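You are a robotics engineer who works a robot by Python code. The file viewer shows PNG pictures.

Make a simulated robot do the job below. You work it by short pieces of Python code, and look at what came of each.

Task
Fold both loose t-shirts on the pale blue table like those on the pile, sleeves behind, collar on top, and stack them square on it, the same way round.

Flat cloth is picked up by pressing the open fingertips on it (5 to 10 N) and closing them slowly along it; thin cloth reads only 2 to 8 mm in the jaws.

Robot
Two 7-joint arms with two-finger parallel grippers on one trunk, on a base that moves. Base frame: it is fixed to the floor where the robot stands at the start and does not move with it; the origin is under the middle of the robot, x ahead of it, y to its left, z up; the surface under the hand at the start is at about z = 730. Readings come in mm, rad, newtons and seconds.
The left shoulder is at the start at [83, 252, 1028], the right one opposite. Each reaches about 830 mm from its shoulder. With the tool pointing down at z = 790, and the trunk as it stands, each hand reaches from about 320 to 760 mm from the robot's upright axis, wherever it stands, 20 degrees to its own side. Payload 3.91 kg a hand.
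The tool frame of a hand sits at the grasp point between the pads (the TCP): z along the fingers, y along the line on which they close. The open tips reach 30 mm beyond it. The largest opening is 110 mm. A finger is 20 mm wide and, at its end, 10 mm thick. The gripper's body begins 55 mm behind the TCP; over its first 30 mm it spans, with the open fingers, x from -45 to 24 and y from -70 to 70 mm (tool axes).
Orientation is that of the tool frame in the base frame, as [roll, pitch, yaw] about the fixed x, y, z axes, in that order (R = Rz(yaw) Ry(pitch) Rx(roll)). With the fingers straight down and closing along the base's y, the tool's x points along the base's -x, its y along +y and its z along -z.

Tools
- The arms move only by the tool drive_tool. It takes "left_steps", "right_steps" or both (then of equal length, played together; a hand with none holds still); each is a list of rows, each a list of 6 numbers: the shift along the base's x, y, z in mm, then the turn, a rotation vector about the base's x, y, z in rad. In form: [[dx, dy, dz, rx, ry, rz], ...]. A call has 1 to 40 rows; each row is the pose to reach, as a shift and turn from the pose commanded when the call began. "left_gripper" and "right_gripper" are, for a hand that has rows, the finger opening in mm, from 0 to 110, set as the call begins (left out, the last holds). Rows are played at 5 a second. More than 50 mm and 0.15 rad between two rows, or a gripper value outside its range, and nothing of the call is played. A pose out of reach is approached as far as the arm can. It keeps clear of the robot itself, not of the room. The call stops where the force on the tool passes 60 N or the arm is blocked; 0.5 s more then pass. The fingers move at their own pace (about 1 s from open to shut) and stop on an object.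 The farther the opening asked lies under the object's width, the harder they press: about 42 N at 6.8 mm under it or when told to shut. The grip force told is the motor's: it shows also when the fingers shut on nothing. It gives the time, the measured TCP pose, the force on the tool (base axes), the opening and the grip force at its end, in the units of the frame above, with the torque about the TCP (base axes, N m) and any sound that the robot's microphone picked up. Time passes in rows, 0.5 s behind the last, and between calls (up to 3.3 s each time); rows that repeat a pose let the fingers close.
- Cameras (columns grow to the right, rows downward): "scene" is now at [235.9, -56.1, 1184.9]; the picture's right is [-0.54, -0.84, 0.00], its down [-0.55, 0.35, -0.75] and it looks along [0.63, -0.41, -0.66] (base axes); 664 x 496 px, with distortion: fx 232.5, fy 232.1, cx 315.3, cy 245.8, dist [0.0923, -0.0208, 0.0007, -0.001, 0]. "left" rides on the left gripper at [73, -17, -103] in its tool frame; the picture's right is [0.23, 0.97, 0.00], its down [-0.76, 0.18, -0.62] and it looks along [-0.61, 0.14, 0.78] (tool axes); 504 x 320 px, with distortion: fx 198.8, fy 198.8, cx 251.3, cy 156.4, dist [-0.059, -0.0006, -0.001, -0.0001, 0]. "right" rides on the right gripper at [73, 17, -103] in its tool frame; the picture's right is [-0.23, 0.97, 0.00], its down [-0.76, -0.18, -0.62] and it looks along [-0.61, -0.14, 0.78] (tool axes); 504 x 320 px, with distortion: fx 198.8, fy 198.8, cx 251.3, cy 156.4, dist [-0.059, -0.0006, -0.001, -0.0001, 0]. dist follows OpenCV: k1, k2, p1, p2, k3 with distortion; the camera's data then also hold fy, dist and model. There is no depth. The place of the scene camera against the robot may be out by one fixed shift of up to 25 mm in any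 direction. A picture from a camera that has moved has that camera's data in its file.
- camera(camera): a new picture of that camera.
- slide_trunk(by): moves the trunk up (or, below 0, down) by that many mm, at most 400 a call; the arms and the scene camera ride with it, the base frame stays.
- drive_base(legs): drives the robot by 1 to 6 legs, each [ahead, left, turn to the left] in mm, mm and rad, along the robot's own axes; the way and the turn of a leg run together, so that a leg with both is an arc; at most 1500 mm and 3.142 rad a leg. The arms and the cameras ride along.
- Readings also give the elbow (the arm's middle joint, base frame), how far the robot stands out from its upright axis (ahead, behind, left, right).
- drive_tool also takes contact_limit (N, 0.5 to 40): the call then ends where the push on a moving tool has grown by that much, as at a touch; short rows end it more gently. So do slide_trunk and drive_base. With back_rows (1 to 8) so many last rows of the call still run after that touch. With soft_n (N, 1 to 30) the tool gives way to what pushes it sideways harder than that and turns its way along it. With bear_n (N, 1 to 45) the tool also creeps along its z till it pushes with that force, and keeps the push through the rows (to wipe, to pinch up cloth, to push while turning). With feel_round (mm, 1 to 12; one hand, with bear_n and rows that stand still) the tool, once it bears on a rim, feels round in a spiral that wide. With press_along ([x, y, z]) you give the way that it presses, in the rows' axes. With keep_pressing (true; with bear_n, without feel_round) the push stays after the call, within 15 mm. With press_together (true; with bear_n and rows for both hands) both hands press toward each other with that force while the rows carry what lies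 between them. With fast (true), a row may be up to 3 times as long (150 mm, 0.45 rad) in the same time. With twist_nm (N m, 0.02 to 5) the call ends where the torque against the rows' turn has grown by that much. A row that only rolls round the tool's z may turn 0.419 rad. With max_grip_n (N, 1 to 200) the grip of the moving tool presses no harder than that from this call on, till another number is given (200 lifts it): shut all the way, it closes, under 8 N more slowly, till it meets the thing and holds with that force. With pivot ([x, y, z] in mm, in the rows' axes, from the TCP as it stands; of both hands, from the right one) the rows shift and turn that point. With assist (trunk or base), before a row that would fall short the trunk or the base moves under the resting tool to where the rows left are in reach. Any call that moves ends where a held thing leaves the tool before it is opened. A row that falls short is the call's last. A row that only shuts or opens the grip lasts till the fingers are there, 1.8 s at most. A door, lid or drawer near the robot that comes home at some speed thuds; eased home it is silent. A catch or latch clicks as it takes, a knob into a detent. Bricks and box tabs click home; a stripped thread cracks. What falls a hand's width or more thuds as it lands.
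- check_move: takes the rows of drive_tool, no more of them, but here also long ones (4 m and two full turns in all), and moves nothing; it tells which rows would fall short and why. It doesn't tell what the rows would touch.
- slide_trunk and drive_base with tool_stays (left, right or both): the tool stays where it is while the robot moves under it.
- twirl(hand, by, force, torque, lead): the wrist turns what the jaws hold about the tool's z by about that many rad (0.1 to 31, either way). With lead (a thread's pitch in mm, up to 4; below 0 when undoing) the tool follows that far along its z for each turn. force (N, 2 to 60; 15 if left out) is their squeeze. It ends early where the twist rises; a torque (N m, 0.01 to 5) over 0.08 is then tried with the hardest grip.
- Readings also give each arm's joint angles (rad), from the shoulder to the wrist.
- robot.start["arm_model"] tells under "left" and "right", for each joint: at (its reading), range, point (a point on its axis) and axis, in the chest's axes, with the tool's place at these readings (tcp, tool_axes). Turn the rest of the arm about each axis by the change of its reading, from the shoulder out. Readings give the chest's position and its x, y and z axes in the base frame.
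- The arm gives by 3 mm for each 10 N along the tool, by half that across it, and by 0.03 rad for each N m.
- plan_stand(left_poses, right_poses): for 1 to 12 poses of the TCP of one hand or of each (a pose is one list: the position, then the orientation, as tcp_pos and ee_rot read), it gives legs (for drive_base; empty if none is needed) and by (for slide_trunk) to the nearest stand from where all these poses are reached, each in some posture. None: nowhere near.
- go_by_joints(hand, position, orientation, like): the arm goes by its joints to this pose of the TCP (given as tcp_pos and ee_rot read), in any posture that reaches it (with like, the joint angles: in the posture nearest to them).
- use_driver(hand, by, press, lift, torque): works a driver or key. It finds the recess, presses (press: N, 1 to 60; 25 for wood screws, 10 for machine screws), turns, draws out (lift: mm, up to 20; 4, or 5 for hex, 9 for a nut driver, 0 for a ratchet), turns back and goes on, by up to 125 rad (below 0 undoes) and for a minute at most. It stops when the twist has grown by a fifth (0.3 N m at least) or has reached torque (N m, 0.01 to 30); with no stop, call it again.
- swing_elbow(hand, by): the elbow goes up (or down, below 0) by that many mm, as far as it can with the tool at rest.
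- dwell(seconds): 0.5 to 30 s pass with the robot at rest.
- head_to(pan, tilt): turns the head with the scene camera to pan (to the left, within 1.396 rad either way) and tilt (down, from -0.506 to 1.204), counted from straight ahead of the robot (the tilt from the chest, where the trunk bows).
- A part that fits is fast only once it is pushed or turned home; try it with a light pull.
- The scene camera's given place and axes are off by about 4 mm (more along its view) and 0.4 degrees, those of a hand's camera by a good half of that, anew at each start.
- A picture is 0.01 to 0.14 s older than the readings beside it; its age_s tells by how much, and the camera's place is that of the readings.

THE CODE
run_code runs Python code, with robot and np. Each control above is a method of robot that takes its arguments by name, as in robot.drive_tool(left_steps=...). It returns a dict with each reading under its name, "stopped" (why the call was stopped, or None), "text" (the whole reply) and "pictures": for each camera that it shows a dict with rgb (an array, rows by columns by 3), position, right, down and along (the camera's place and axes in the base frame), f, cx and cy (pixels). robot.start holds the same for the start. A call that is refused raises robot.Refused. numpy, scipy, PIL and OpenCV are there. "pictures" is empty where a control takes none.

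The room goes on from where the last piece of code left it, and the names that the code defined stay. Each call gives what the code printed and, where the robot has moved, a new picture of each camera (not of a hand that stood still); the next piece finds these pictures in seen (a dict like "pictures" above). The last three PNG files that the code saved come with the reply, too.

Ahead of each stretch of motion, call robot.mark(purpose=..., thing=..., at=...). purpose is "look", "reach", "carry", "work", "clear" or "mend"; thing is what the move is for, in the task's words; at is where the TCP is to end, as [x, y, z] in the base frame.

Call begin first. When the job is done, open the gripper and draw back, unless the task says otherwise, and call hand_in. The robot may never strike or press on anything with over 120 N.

Request:
begin()

```text
The code runs in /workdir/runs/start0.
time: 0.0
left_tcp_pos: [430.9, -39.5, 1017.3]
left_ee_rot: [-3.137, 0.0, -3.134]
left_contact_force: [0.0, 0.0, 0.0]
left_wrist_torque: [0.0, 0.0, 0.0]
left_gripper_width: 110.0
left_grip_force: 0.3
left_joint angles: [2.571, 0.124, -1.487, 1.606, -1.162, 1.677, -1.613]
left_elbow: [388.9, 264.0, 1161.1]
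right_tcp_pos: [310.9, -360.4, 995.9]
right_ee_rot: [-3.14, 0.009, -3.135]
right_contact_force: [0.0, 0.0, 0.0]
right_wrist_torque: [0.0, 0.0, 0.0]
right_gripper_width: 110.0
right_grip_force: 0.1
right_joint angles: [2.749, 1.478, -1.543, 2.372, 2.059, -1.936, 0.979]
right_elbow: [133.1, -580.9, 1061.9]
trunk travel left (down, up): [-289.0, 226.0]
robot x, y, heading: [-1.3, -0.2, -0.005]
stands out: [480.0, 320.0, 320.0, 650.0]
chest position: [66.1, -0.0, 1039.2]
chest axes: [[0.827, 0.0, -0.5622], [0.0, 1.0, 0.0], [0.5622, 0.0, 0.827]]
head pan, tilt: [-0.569, 0.717]
at 0 s; pictures: scene, right, left
```

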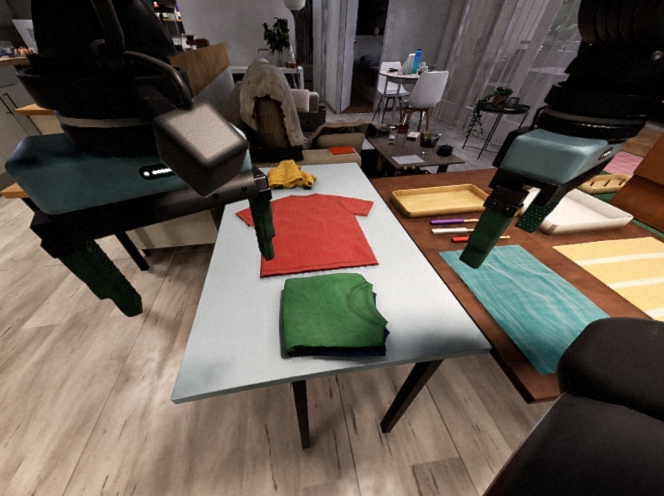

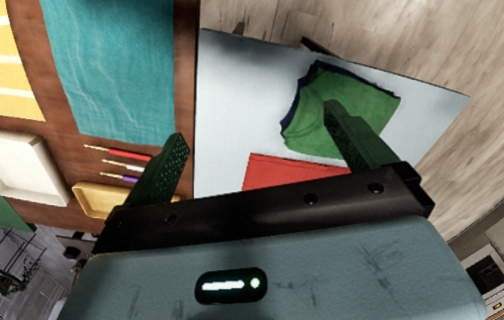

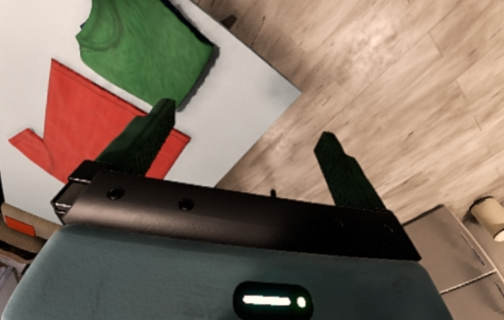

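```python
import cv2, numpy as np
from PIL import Image
print(robot.start.keys())
P=robot.start['pictures']
for k,v in P.items():
    print(k,{a:(b if a!='rgb' else b.shape) for a,b in v.items()})
print(robot.start['arm_model'])
def save(img,name,s=1,crop=None):
    if crop is not None:
        x0,y0,x1,y1=crop; img=img[y0:y1,x0:x1]
    im=Image.fromarray(np.ascontiguousarray(img)); im=im.resize((int(im.width*s),int(im.height*s)),Image.BICUBIC); im.save(name)
save(P['scene']['rgb'],'a.png',4,(160,140,500,420))
save(P['right']['rgb'],'b.png',3)
save(P['left']['rgb'],'c.png',3)
```

```text
dict_keys(['stopped', 'text', 'time', 'left_tcp_pos', 'left_ee_rot', 'left_contact_force', 'left_wrist_torque', 'left_gripper_width', 'left_grip_force', 'left_joint angles', 'left_elbow', 'right_tcp_pos', 'right_ee_rot', 'right_contact_force', 'right_wrist_torque', 'right_gripper_width', 'right_grip_force', 'right_joint angles', 'right_elbow', 'trunk travel left (down, up)', 'robot x, y, heading', 'stands out', 'chest position', 'chest axes', 'head pan, tilt', 'pictures', 'arm_model'])
scene {'position': array([ 235.9,  -56.1, 1184.9]), 'right': array([-0.5395, -0.842 ,  0.    ]), 'down': array([-0.5535,  0.3546, -0.7536]), 'along': array([ 0.6345, -0.4065, -0.6573]), 'f': 232.5, 'cx': 315.3, 'cy': 245.8, 'fy': 232.1, 'dist': array([ 0.0923, -0.0208,  0.0007, -0.001 ,  0.    ]), 'model': 'radial', 'age_s': 0.049, 'rgb': (496, 664, 3)}
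right {'position': array([ 236.2, -343.9, 1099.5]), 'right': array([0.2208, 0.9753, 0.0017]), 'down': array([ 0.7578, -0.1727,  0.6292]), 'along': array([ 0.6139, -0.1376, -0.7773]), 'f': 198.8, 'cx': 251.3, 'cy': 156.4, 'fy': 198.8, 'dist': array([-0.059 , -0.0006, -0.001 , -0.0001,  0.    ]), 'model': 'radial', 'age_s': 0.036, 'rgb': (320, 504, 3)}
left {'position': array([ 358.4,  -56.5, 1120.4]), 'right': array([-0.2346,  0.9721, -0.0037]), 'down': array([0.7609, 0.186 , 0.6217]), 'along': array([ 0.6049,  0.143 , -0.7832]), 'f': 198.8, 'cx': 251.3, 'cy': 156.4, 'fy': 198.8, 'dist': array([-0.059 , -0.0006, -0.001 , -0.0001,  0.    ]), 'model': 'radial', 'age_s': 0.033, 'rgb': (320, 504, 3)}
{'left': {'at': [2.57104, 0.12462, -1.48754, 1.6064, -1.16326, 1.67691, -1.61216], 'range': [[-1.15192, 2.96706], [-0.40143, 2.56563], [-2.56563, 2.56563], [0.03491, 2.51327], [-2.86234, 2.86234], [-2.00713, 2.00713], [-3.00197, 3.00197]], 'point': [[20.0, 182.0, 0.0], [20.0, 252.0, 0.0], [73.5, 264.4, 83.4], [198.2, 263.7, 282.4], [212.1, 168.8, 319.3], [207.5, -38.5, 344.3], [238.4, -38.8, 298.8]], 'axis': [[0.0, -1.0, 0.0], [-0.8416, 0.0, 0.5401], [-0.5359, -0.1244, -0.8351], [0.8443, -0.0825, -0.5295], [0.0221, 0.9926, -0.1194], [0.8262, 0.0491, 0.5612], [-0.5621, 0.0054, 0.8271]], 'slides': [False, False, False, False, False, False, False], 'tcp': [314.3, -39.6, 187.1], 'tool_axes': [[-0.8271, -0.0078, -0.562], [-0.0034, 1.0, -0.0088], [0.5621, -0.0054, -0.8271]]}, 'right': {'at': [2.74924, 1.47882, -1.5427, 2.37243, 2.05931, -1.93592, 0.97896], 'range': [[-1.15192, 2.96706], [-0.40143, 2.56563], [-2.56563, 2.56563], [0.03491, 2.51327], [-2.86234, 2.86234], [-2.00713, 2.00713], [-3.00197, 3.00197]], 'point': [[20.0, -182.0, 0.0], [20.0, -252.0, 0.0], [23.5, -351.4, 8.5], [42.3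, -580.6, 56.2], [72.5, -522.8, 135.6], [118.7, -360.0, 258.1], [150.0, -360.1, 212.9]], 'axis': [[0.0, -1.0, 0.0], [0.924, 0.0, -0.3823], [0.0351, -0.9958, 0.0849], [-0.9344, -0.0026, 0.3563], [0.2214, 0.7793, 0.5863], [0.685, -0.5522, 0.4753], [0.5693, -0.0015, -0.8222]], 'slides': [False, False, False, False, False, False, False], 'tcp': [226.9, -360.3, 101.9], 'tool_axes': [[-0.8221, -0.0069, -0.5692], [-0.0049, 1.0, -0.0052], [0.5693, -0.0015, -0.8222]]}}
at 0 s; pictures: a.png, b.png, c.png
```

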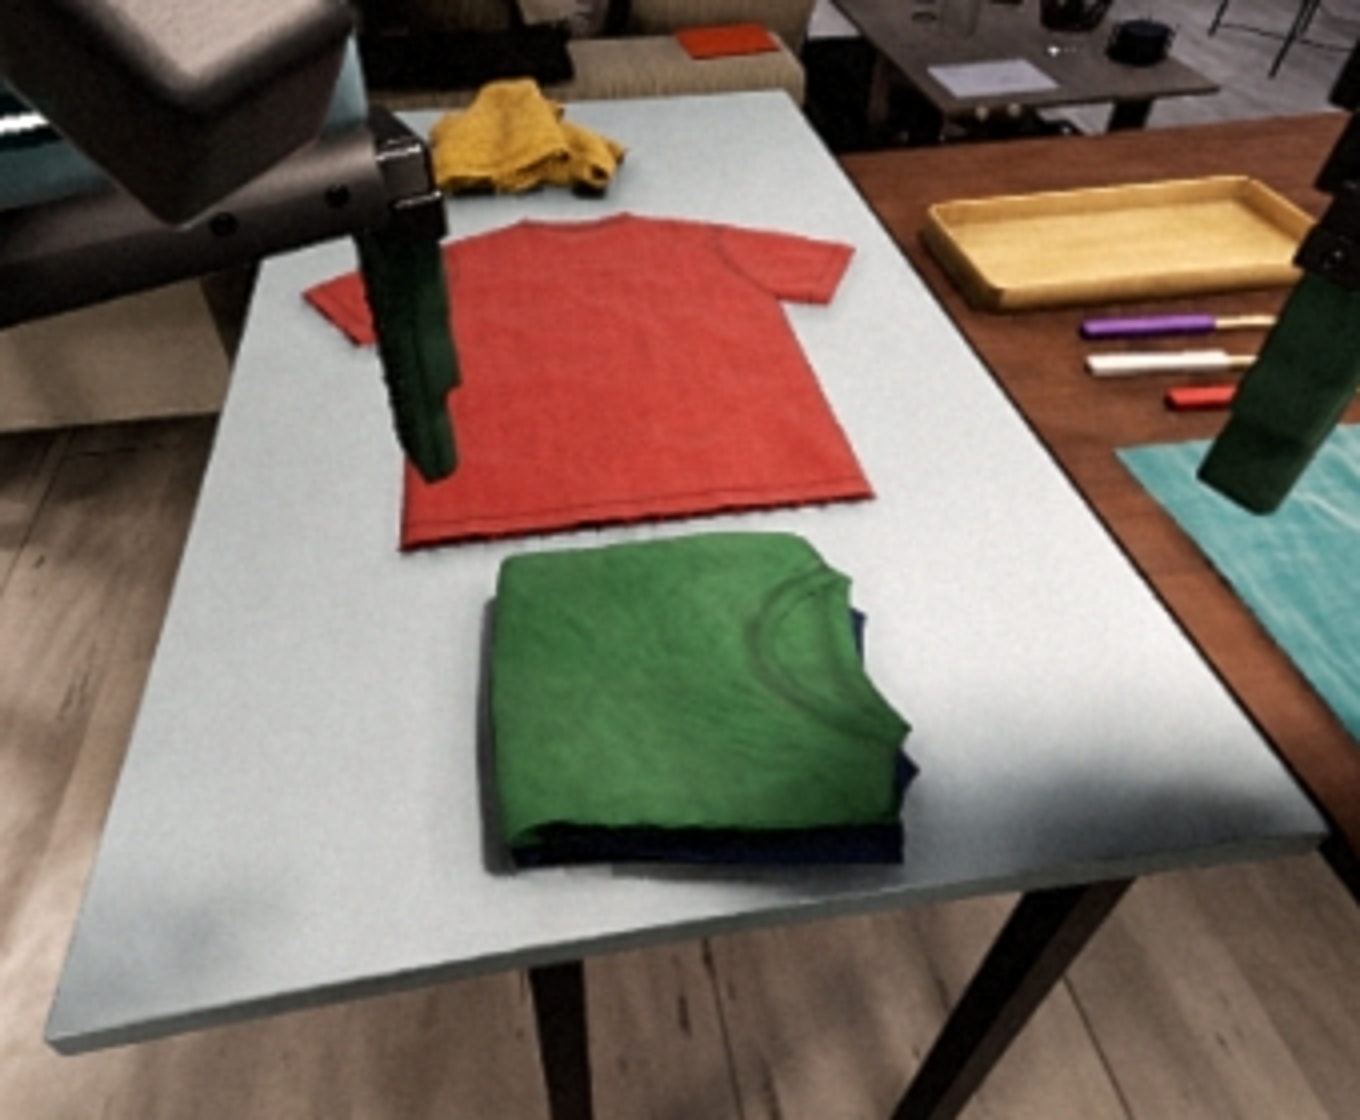

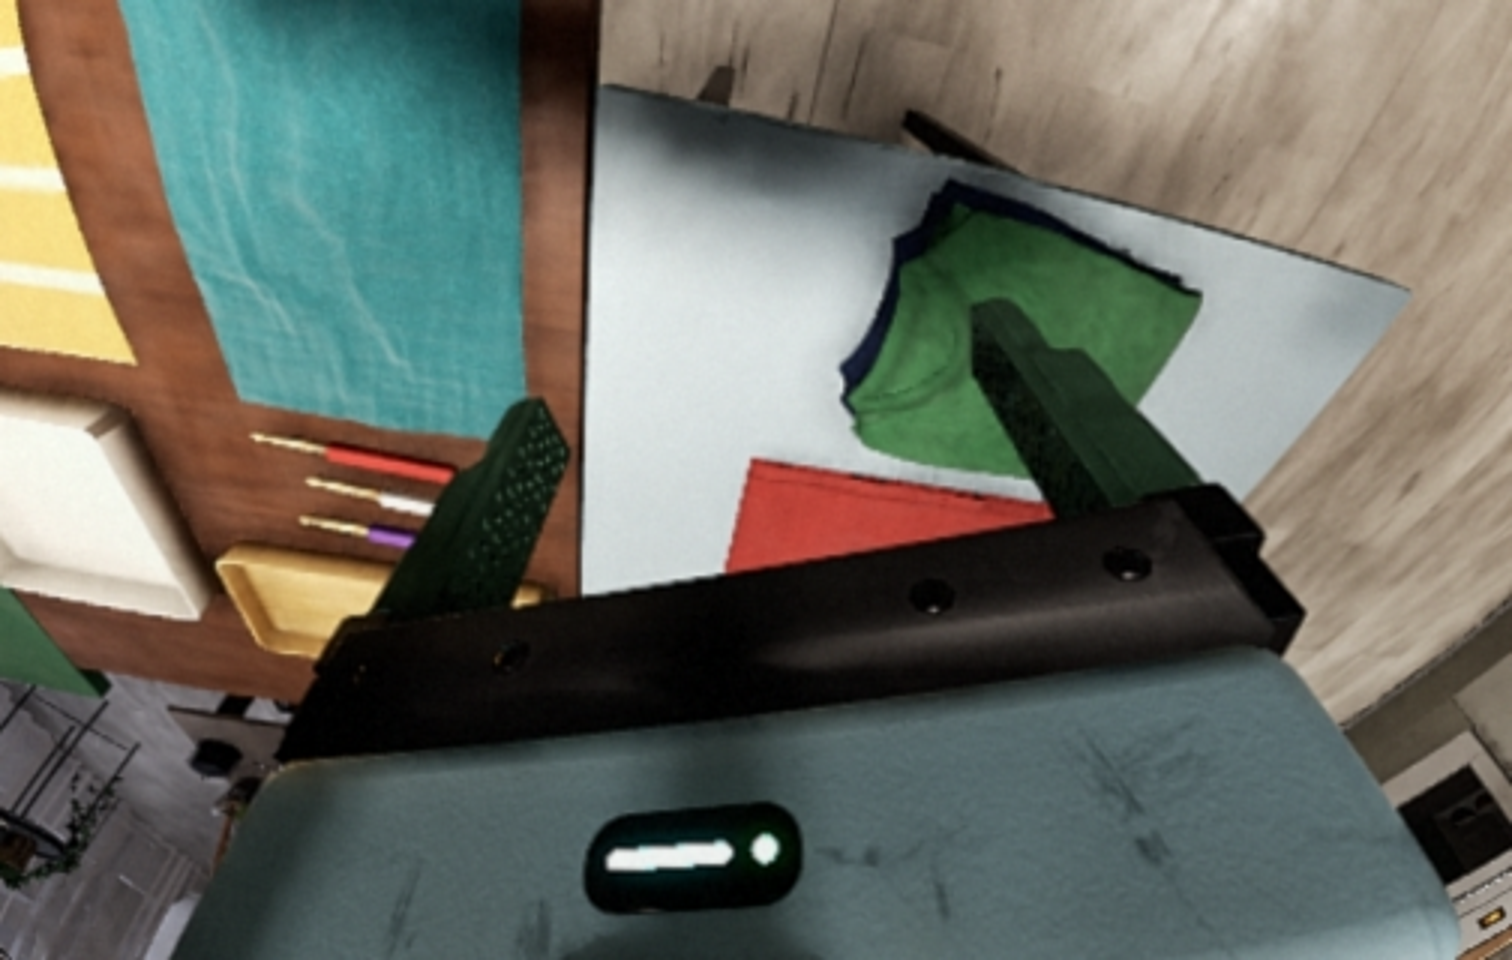

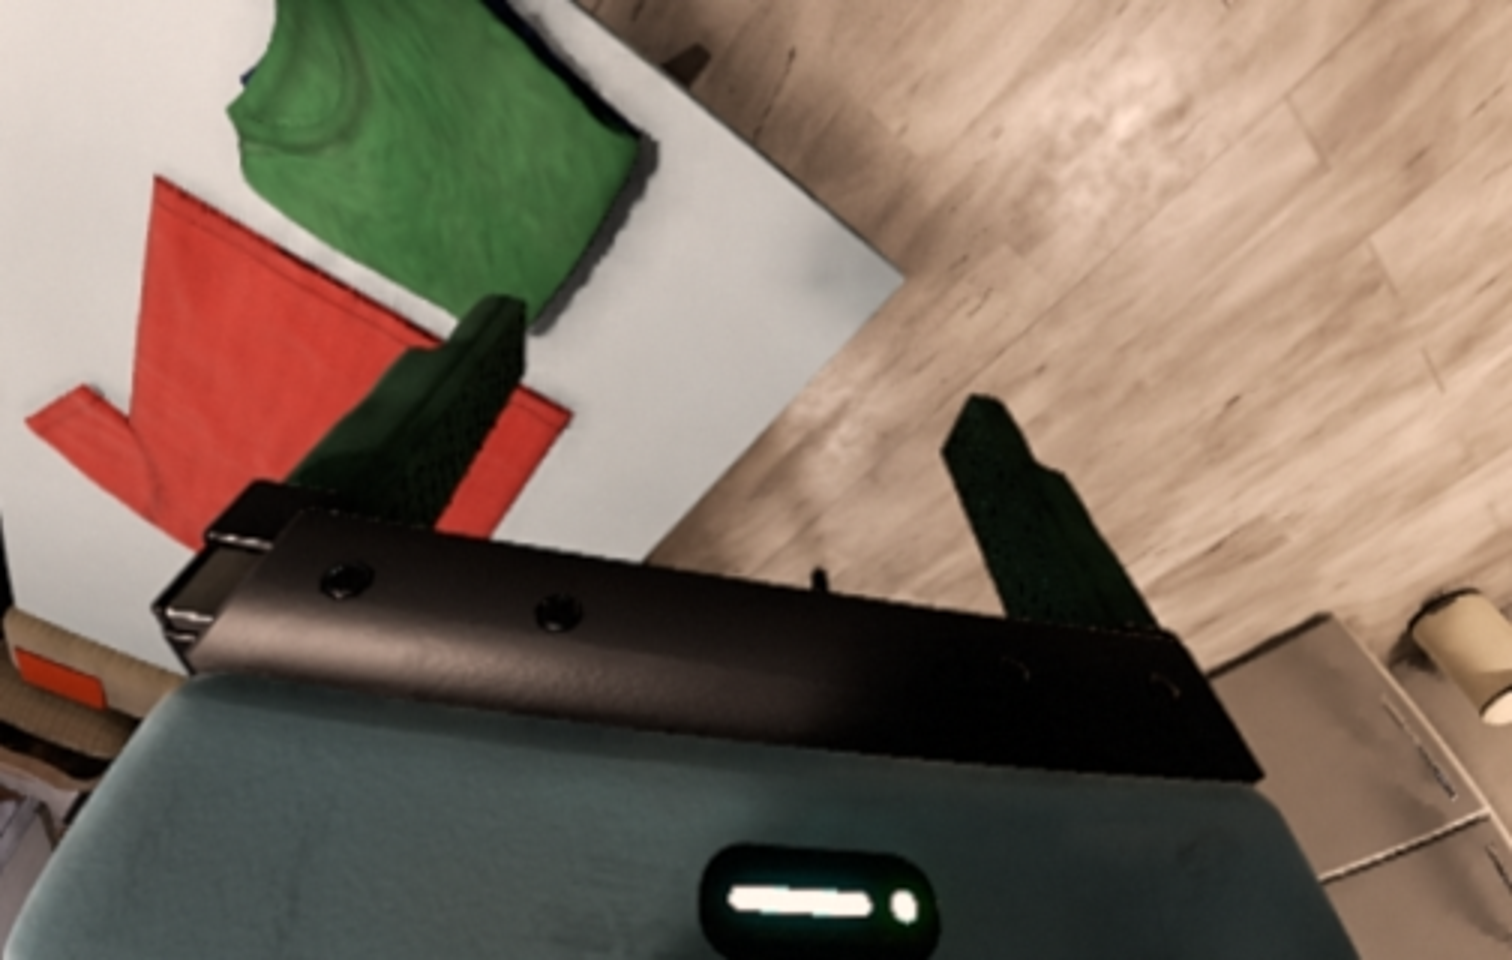

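```python
def camK(p):
    return np.array([[p['f'],0,p['cx']],[0,p.get('fy',p['f']),p['cy']],[0,0,1.]]), np.array(p.get('dist',np.zeros(5)),float)
def camR(p): return np.array([p['right'],p['down'],p['along']],float)
def proj(p,X):
    X=np.atleast_2d(np.asarray(X,float)); c=(X-np.array(p['position']))@camR(p).T
    K,d=camK(p)
    z=np.where(np.abs(c[:,2])<1e-6,1e-6,c[:,2])
    x=c[:,0]/z;y=c[:,1]/z;r2=x*x+y*y
    k1,k2,p1,p2,k3=d
    rad=1+k1*r2+k2*r2**2+k3*r2**3
    xd=x*rad+2*p1*x*y+p2*(r2+2*x*x); yd=y*rad+p1*(r2+2*y*y)+2*p2*x*y
    uv=np.stack([K[0,0]*xd+K[0,2],K[1,1]*yd+K[1,2]],1)
    bad=(c[:,2]<=0)|(r2>3.2)
    uv[bad]=-1000
    return uv
def ray(p,uv):
    K,d=camK(p)
    uv=np.atleast_2d(np.asarray(uv,float))
    n=cv2.undistortPointsIter(uv.reshape(-1,1,2),K,d,None,None,(cv2.TERM_CRITERIA_COUNT|cv2.TERM_CRITERIA_EPS,100,1e-9)).reshape(-1,2)
    v=np.c_[n,np.ones(len(n))]@camR(p)
    return v/np.linalg.norm(v,axis=1,keepdims=True)
def onz(p,uv,z):
    v=ray(p,uv); o=np.array(p['position'])
    return o+v*((z-o[2])/v[:,2])[:,None]
def tri(obs):
    A=np.zeros((3,3));b=np.zeros(3)
    for p,uv in obs:
        v=ray(p,uv)[0];M=np.eye(3)-np.outer(v,v);A+=M;b+=M@np.array(p['position'])
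    X=np.linalg.solve(A,b)
    return X,[float(np.linalg.norm(np.cross(ray(p,uv)[0],X-np.array(p['position'])))) for p,uv in obs]
def top(p,z,xr,yr,s=1.0,grid=100):
    # picture: up = +x, left = +y
    xs=np.arange(xr[1],xr[0],-1/s); ys=np.arange(yr[1],yr[0],-1/s)
    Y,X=np.meshgrid(ys,xs)
    uv=proj(p,np.c_[X.ravel(),Y.ravel(),np.full(X.size,z)]).astype(np.float32)
    im=cv2.remap(np.ascontiguousarray(p['rgb']),uv[:,0].reshape(X.shape),uv[:,1].reshape(X.shape),cv2.INTER_CUBIC)
    if grid:
        for x in range(int(np.ceil(xr[0]/grid))*grid,int(xr[1]),grid):
            r=int((xr[1]-x)*s); cv2.line(im,(0,r),(12,r),(255,255,0),1); cv2.putText(im,str(x),(14,r+4),0,0.4,(255,255,0),1)
            for y in range(int(np.ceil(yr[0]/grid))*grid,int(yr[1]),grid):
                c=int((yr[1]-y)*s); cv2.drawMarker(im,(c,r),(0,255,255),cv2.MARKER_CROSS,7,1)
        for y in range(int(np.ceil(yr[0]/grid))*grid,int(yr[1]),grid):
            c=int((yr[1]-y)*s); cv2.putText(im,str(y),(c-15,12),0,0.4,(255,255,0),1)
    return im
S,R,L=P['scene'],P['right'],P['left']
# table corners
print('near left',tri([(S,(160+48/4,140+1040/4)),(R,(1410/3,290/3)),(L,(905/3,278/3))]))
print('near right',tri([(S,(160+1328/4,140+828/4)),(R,(603/3,85/3))]))
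print('red hem R',tri([(S,(160+875/4,140+497/4)),(R,(752/3,459/3)),(L,(157/3,175/3))]))
print('red hem L',tri([(S,(160+401/4,140+550/4)),(L,(573/3,413/3))]))
print('green collar pt',tri([(S,(160+850/4,140+578/4)),(R,(846/3,398/3)),(L,(228/3,108/3))]))
Image.fromarray(top(S,730,(100,1800),(-1200,300),0.7)).save('a.png')
Image.fromarray(top(R,730,(100,1100),(-800,200),1)).save('b.png')
Image.fromarray(top(L,730,(100,1100),(-800,200),1)).save('c.png')
```

```text
near left (array([475.20711605,  70.07426088, 732.23230657]), [4.025139995698321, 2.3996171010547647, 3.847119599764496])
near right (array([ 246.54667761, -417.29592503,  782.13499283]), [4.05023987722525, 4.050239877225275])
red hem R (array([ 504.91140924, -408.03849791,  750.64423535]), [12.656813382081367, 3.740170882011681, 10.253314941638529])
red hem L (array([ 614.56430473, -136.88574539,  764.88114437]), [7.869824830459032, 7.869824830459065])
green collar pt (array([ 451.73105547, -333.20400568,  773.70686161]), [11.735282011224658, 3.10435882163862, 9.904664480315594])
at 0 s; pictures: a.png, b.png, c.png
```

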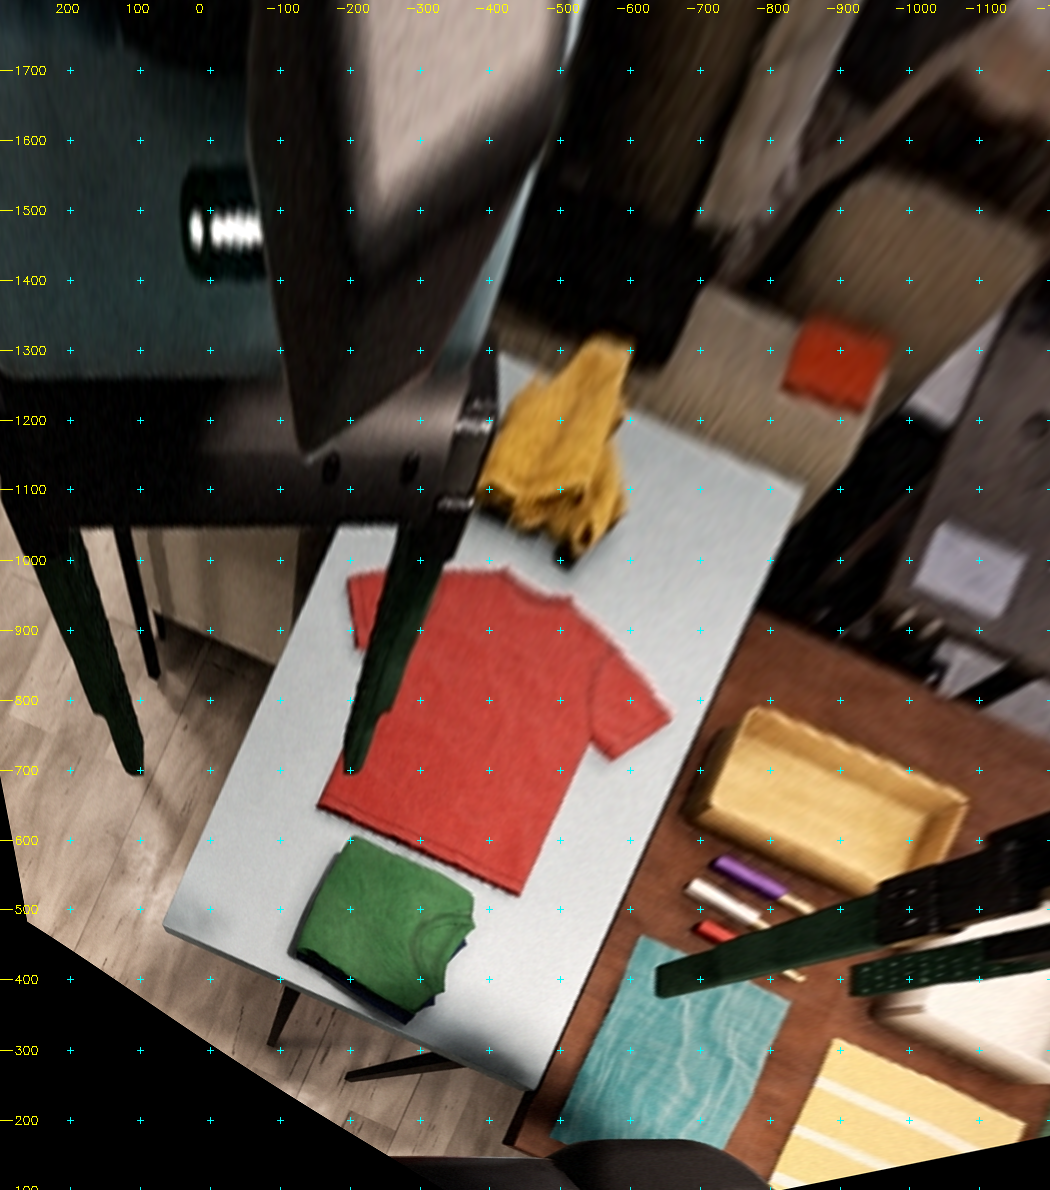

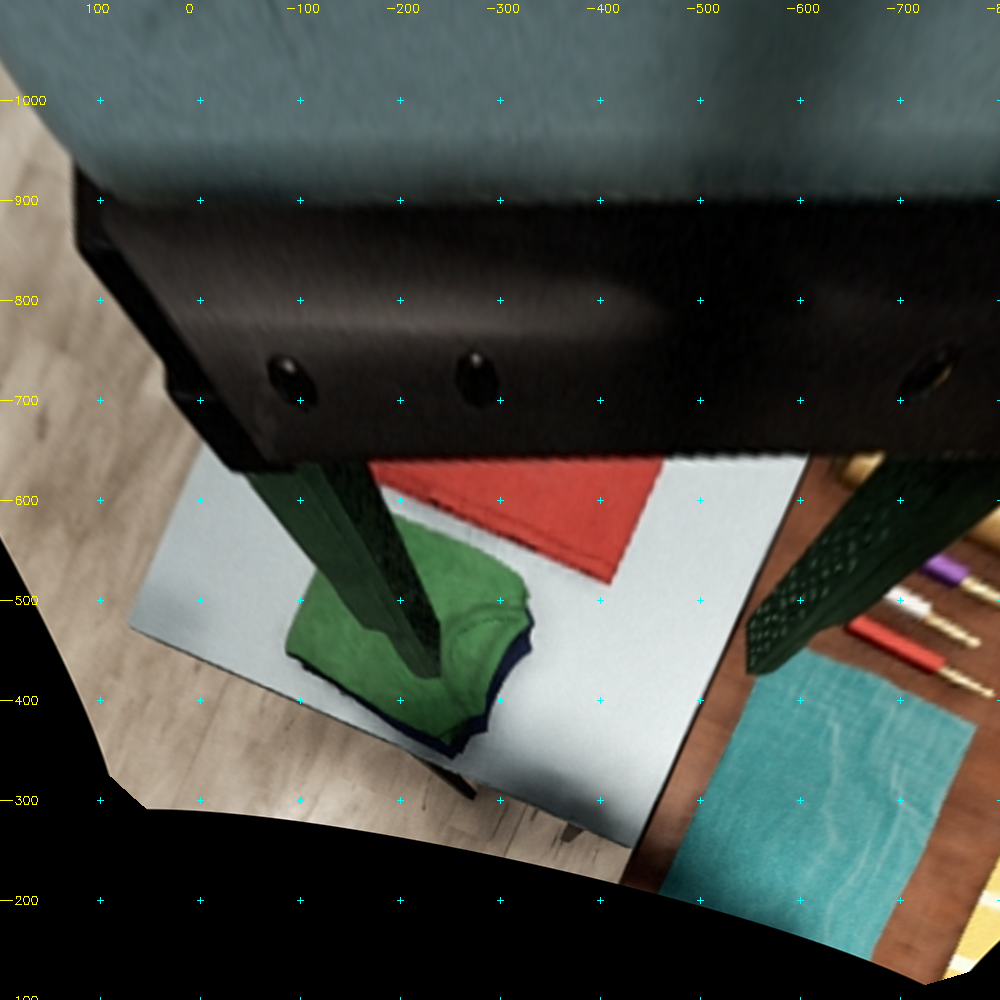

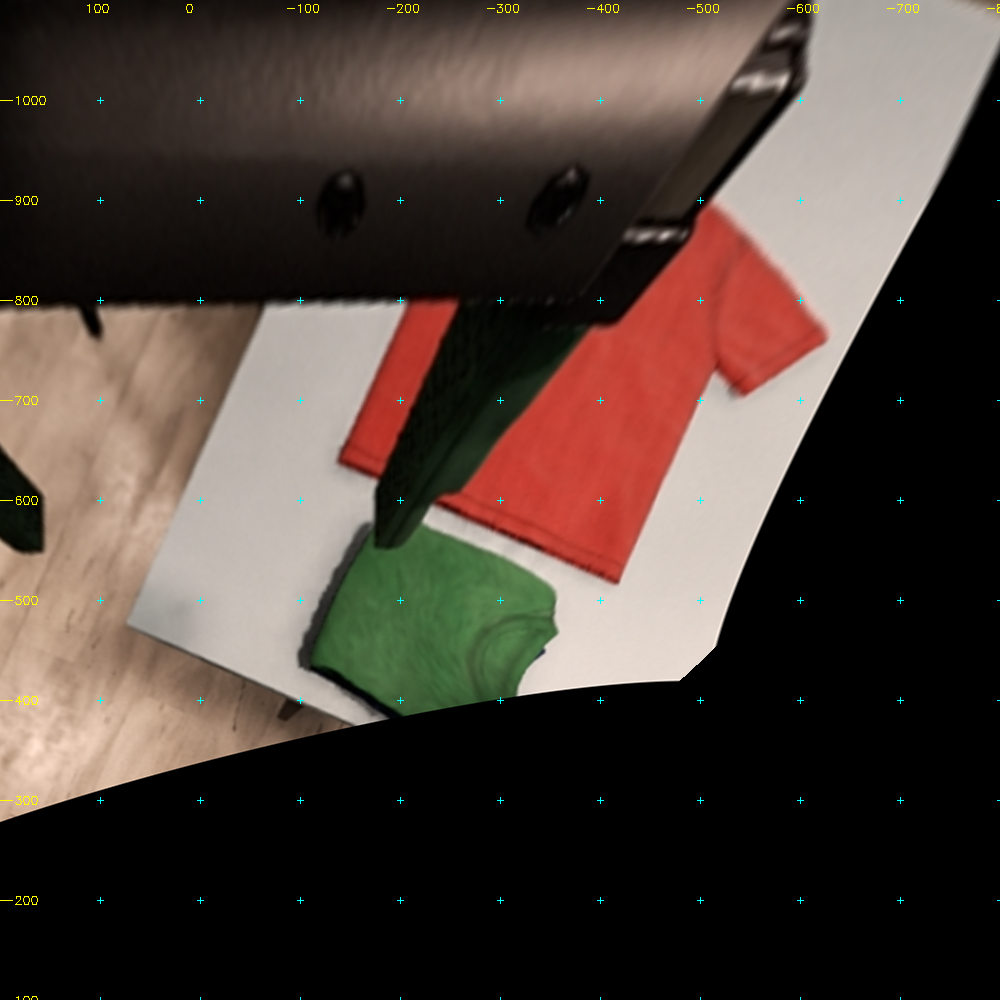

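```python
from scipy.optimize import least_squares
from scipy.spatial.transform import Rotation as Rot
pts=[([(R,(1410/3,290/3)),(L,(905/3,278/3))],(160+48/4,140+1040/4)),
([(R,(603/3,85/3))],(160+1328/4,140+828/4)),
([(R,(752/3,459/3)),(L,(157/3,175/3))],(160+875/4,140+497/4)),
([(L,(573/3,413/3))],(160+401/4,140+550/4)),
([(L,(26/3,420/3))],(160+854/4,140+245/4)),
([(L,(85/3,384/3))],(160+829/4,140+303/4))]
W=[np.mean([onz(p,np.array(uv)-0.33,730)[0] for p,uv in o],0) for o,_ in pts]
for (o,_),w in zip(pts,W): print([onz(p,np.array(uv)-0.33,730)[0].round() for p,uv in o])
def res(d):
    q=dict(S); q['position']=S['position']+d
    return (proj(q,W)-(np.array([u for _,u in pts])-0.375)).ravel()
r=least_squares(res,np.zeros(3)); print(r.x,r.fun.round(1))
robot.mark(purpose='look',thing='floor beside the pale blue table',at=[430.9,-39.5,1017.3])
o=robot.head_to(pan=0.35,tilt=0.45)
print(o['text']); print(o['pictures'].keys())
```

```text
[array([473.,  70., 730.]), array([476.,  74., 730.])]
[array([ 252., -430.,  730.])]
[array([ 516., -409.,  730.]), array([ 516., -416.,  730.])]
[array([ 638., -137.,  730.])]
[array([ 759., -624.,  730.])]
[array([ 704., -542.,  730.])]
[  8.88160997  11.28167119 -22.37207003] [ 0.4  0.5 -0.6  0.8 -0.1 -0.6  0.1 -0.4  0.5 -0.5 -0.2 -0.9]
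time: 1.6
left_tcp_pos: [430.9, -39.5, 1017.3]
left_ee_rot: [-3.137, 0.0, -3.134]
left_contact_force: [0.0, 0.1, 0.1]
left_wrist_torque: [-0.01, 0.0, 0.0]
left_gripper_width: 110.0
left_grip_force: 0.0
left_joint angles: [2.571, 0.124, -1.487, 1.606, -1.162, 1.677, -1.613]
left_elbow: [388.9, 264.0, 1161.1]
right_tcp_pos: [310.9, -360.4, 995.9]
right_ee_rot: [-3.14, 0.009, -3.135]
right_contact_force: [0.0, 0.1, -0.1]
right_wrist_torque: [-0.01, -0.01, 0.01]
right_gripper_width: 110.0
right_grip_force: 0.1
right_joint angles: [2.749, 1.478, -1.543, 2.372, 2.059, -1.936, 0.979]
right_elbow: [133.1, -580.9, 1061.9]
trunk travel left (down, up): [-289.0, 226.0]
robot x, y, heading: [-1.3, -0.2, -0.005]
stands out: [480.0, 320.0, 320.0, 650.0]
chest position: [66.1, -0.0, 1039.2]
chest axes: [[0.827, 0.0, -0.5622], [0.0, 1.0, 0.0], [0.5622, 0.0, 0.827]]
head pan, tilt: [0.349, 0.452]
dict_keys([])
at 2 s; pictures: scene
```

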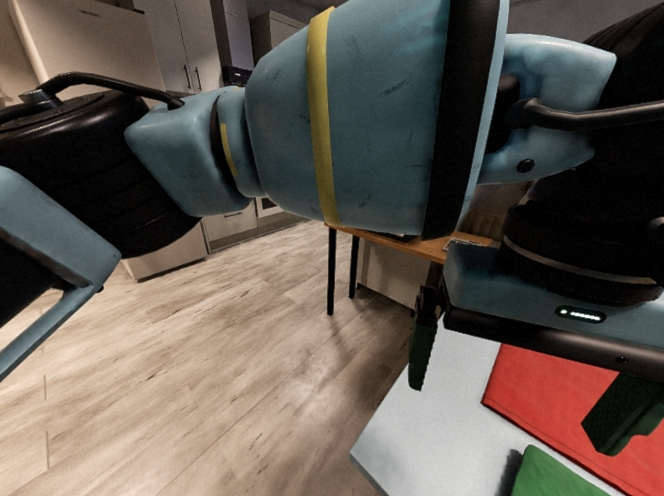

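```python
SH=np.array([8.9,11.3,-22.4])
def fix(p,heading=0.0):
    q=dict(p); q['position']=np.array(p['position'])+Rot.from_euler('z',heading).apply(SH); return q
S1=fix(seen['scene']); S0=fix(S)
print(seen['scene']['position'])
for n,uv,z in [('leg1',(330,315),0),('leg2',(351,297),0),('cab',(357,285),0),('cab2',(413,312),0),('kitchen',(140,283),0),('kitchen2',(207,256),0),('kit3',(300,221),0),('tablecorner',(350,453),730),('deskcorner',(325,224),750),('desk2',(440,262),750)]:
    print(n,onz(S1,uv,z).round())
for n,uv,z in [('leg1',(146,270),0),('cab',(140,249),0),('cab2',(215,243),0),('tleg',(306,448),0),('tleg2',(385,432),0),('far right corner',(356.5,162.5),730),('left edge',(225,206),730),('deskcorner',(3,193),750)]:
    print(n,onz(S0,uv,z).round())
save(seen['scene']['rgb'],'a.png',2)
save(S['rgb'],'b.png',2)
Image.fromarray(top(S1,0,(-200,3000),(-1200,2000),0.3,grid=200)).save('c.png')
```

```text
[ 256.8   39.5 1214.2]
leg1 [[1532.  399.    0.]]
leg2 [[1786.  299.    0.]]
cab [[1966.  285.    0.]]
cab2 [[1778. -158.    0.]]
kitchen [[1379. 2049.    0.]]
kitchen2 [[1951. 1885.    0.]]
kit3 [[3302. 1402.    0.]]
tablecorner [[477.  70. 730.]]
deskcorner [[1394.  406.  750.]]
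desk2 [[1151. -122.  750.]]
leg1 [[1762.  299.    0.]]
cab [[2017.  314.    0.]]
cab2 [[1805. -141.    0.]]
tleg [[ 424. -120.    0.]]
tleg2 [[ 300. -400.    0.]]
far right corner [[1061. -798.  730.]]
left edge [[1007. -163.  730.]]
deskcorner [[1409.  410.  750.]]
at 2 s; pictures: a.png, b.png, c.png
```

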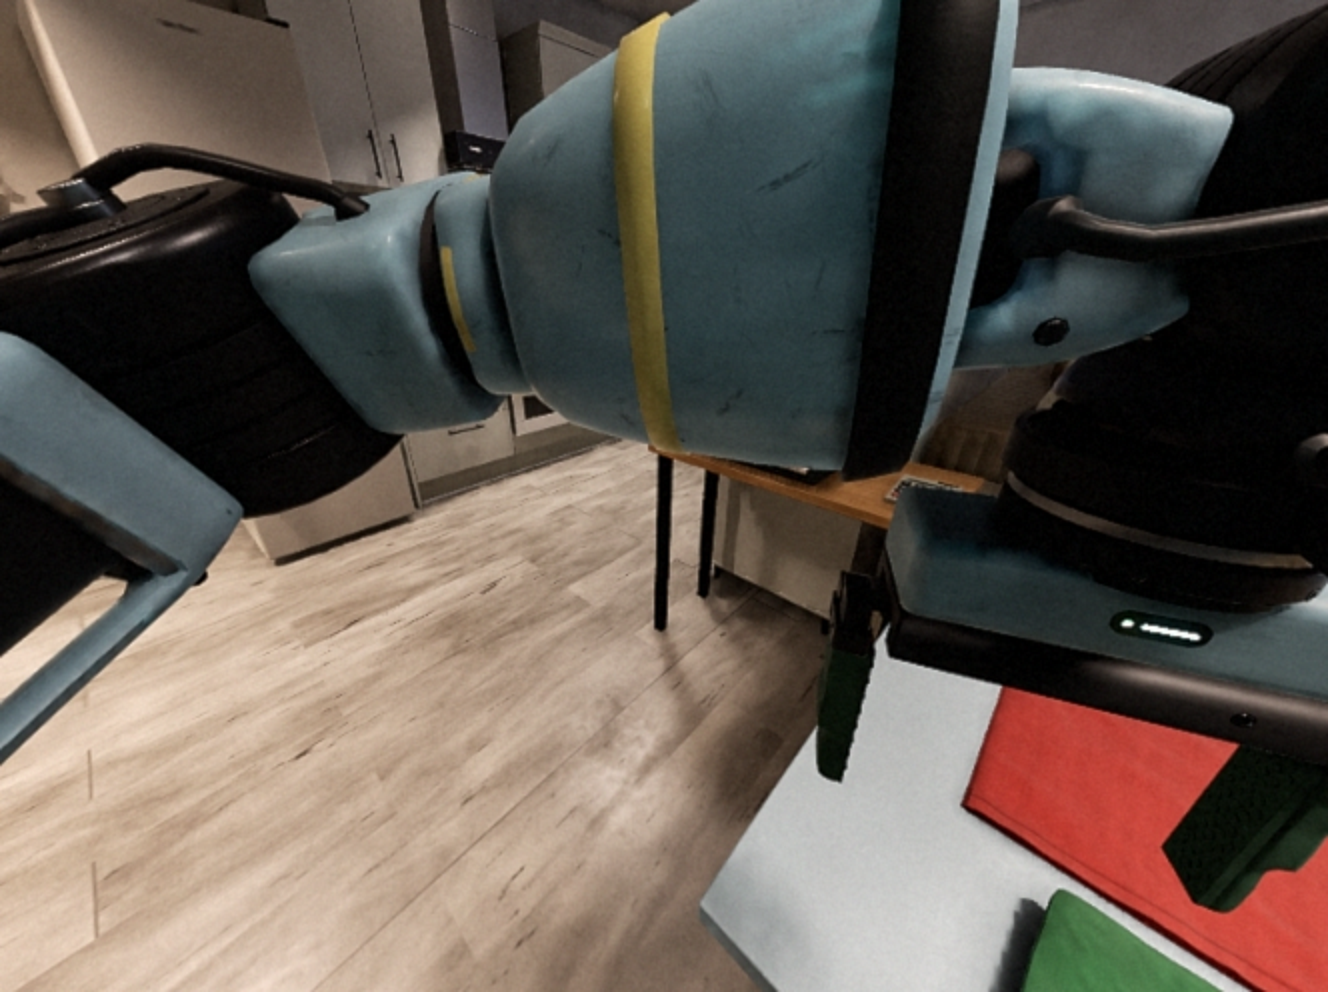

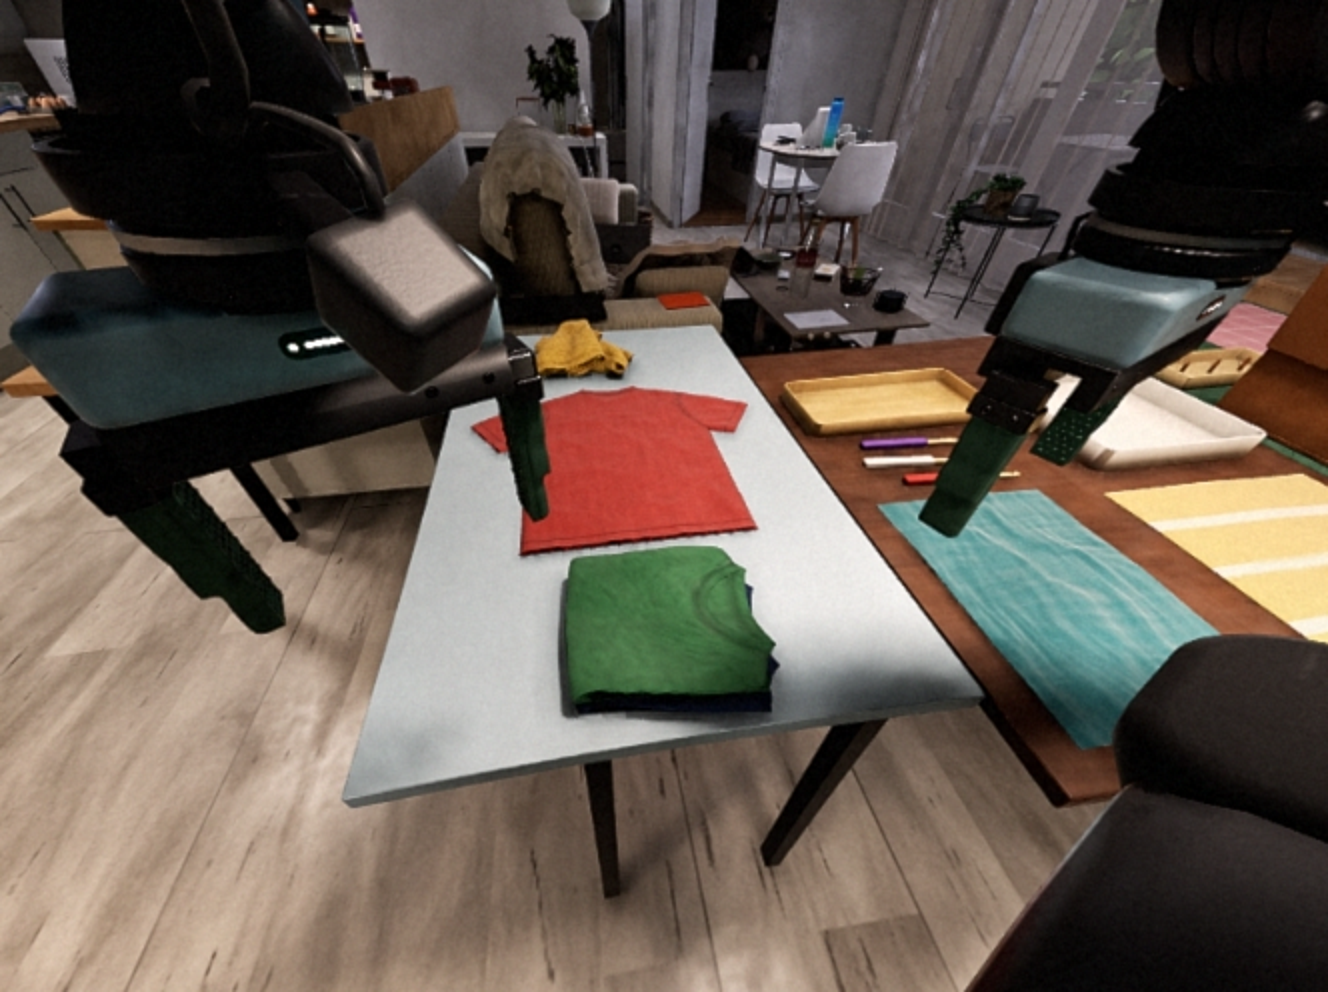

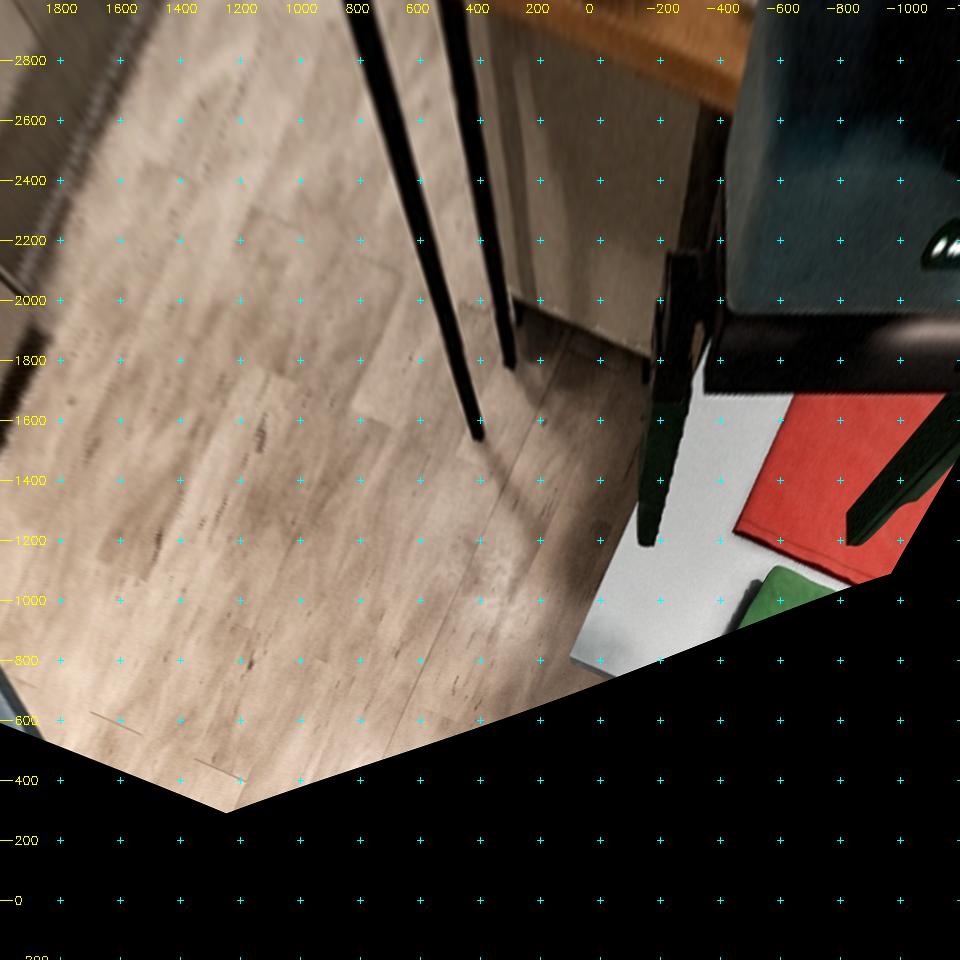

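```python
TH=np.radians(-23.9)
O=np.array([475.,72.,0]); EB=np.array([np.cos(TH),np.sin(TH),0]); EA=np.array([np.sin(TH),-np.cos(TH),0])
def T2W(a,b,z=730): return O+a*EA+b*EB+np.array([0,0,z])
def W2T(X):
    X=np.asarray(X,float); d=X-O
    return np.stack([d@EA,d@EB,X[...,2]],-1)
for z in (650,700,720,750):
    print(z,W2T(onz(S1,[(332,229),(325,224),(440,262),(354,237)],z)).round().tolist())
print(W2T(np.array([[1532,399,0],[1786,299,0],[0,0,0]])))
robot.mark(purpose='look',thing='floor on the way to the side of the table',at=[430.9,-39.5,1017.3])
o=robot.head_to(pan=1.2,tilt=0.7)
```

```text
650 [[-763.0, 869.0, 650.0], [-855.0, 906.0, 650.0], [-142.0, 896.0, 650.0], [-591.0, 862.0, 650.0]]
700 [[-683.0, 772.0, 700.0], [-766.0, 805.0, 700.0], [-119.0, 797.0, 700.0], [-527.0, 765.0, 700.0]]
720 [[-651.0, 734.0, 720.0], [-731.0, 765.0, 720.0], [-110.0, 757.0, 720.0], [-501.0, 727.0, 720.0]]
750 [[-603.0, 675.0, 750.0], [-678.0, 705.0, 750.0], [-96.0, 697.0, 750.0], [-463.0, 669.0, 750.0]]
[[-727.19570059  833.88513181    0.        ]
 [-738.67626811 1106.61979511    0.        ]
 [ 258.2685385  -405.10043449    0.        ]]
at 3 s; pictures: scene
```

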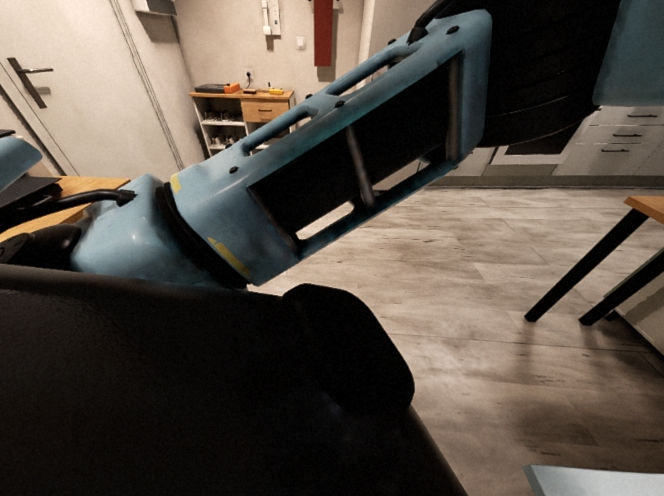

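```python
S2=fix(seen['scene']); print(S2['position'])
for z in (700,750,900):
    print(z,onz(S2,[(130,178),(62,176),(0,232),(95,205),(624,198),(663,212)],z).round().tolist())
print(onz(S2,[(530,321),(585,324),(250,287),(320,245),(420,190),(215,153),(415,400)],0).round())
print(tri([(S2,(624,198)),(S1,(325,224))]))
save(seen['scene']['rgb'],'a.png',2)
Image.fromarray(top(S2,0,(-1000,2200),(-400,2800),0.3,grid=200)).save('b.png')
Image.fromarray(top(S2,740,(-1000,2200),(-400,2800),0.3,grid=200)).save('c.png')
```

```text
[ 195.2  109.3 1164.4]
700 [[-197.0, 1354.0, 700.0], [-453.0, 1458.0, 700.0], [-472.0, 1032.0, 700.0], [-268.0, 1130.0, 700.0], [1555.0, 470.0, 700.0], [1552.0, 367.0, 700.0]]
750 [[-155.0, 1220.0, 750.0], [-383.0, 1313.0, 750.0], [-400.0, 933.0, 750.0], [-218.0, 1020.0, 750.0], [1409.0, 431.0, 750.0], [1406.0, 339.0, 750.0]]
900 [[-28.0, 818.0, 900.0], [-174.0, 877.0, 900.0], [-185.0, 635.0, 900.0], [-68.0, 691.0, 900.0], [970.0, 314.0, 900.0], [968.0, 256.0, 900.0]]
[[1547.  397.    0.]
 [1788.  293.    0.]
 [ 161. 1170.    0.]
 [ 734. 1397.    0.]
 [2065. 1858.    0.]
 [ 116. 3811.    0.]
 [ 723.  299.    0.]]
(array([1557.3909567 ,  463.8645678 ,  692.64902536]), [9.184677885271782, 9.184677885272114])
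at 3 s; pictures: a.png, b.png, c.png
```

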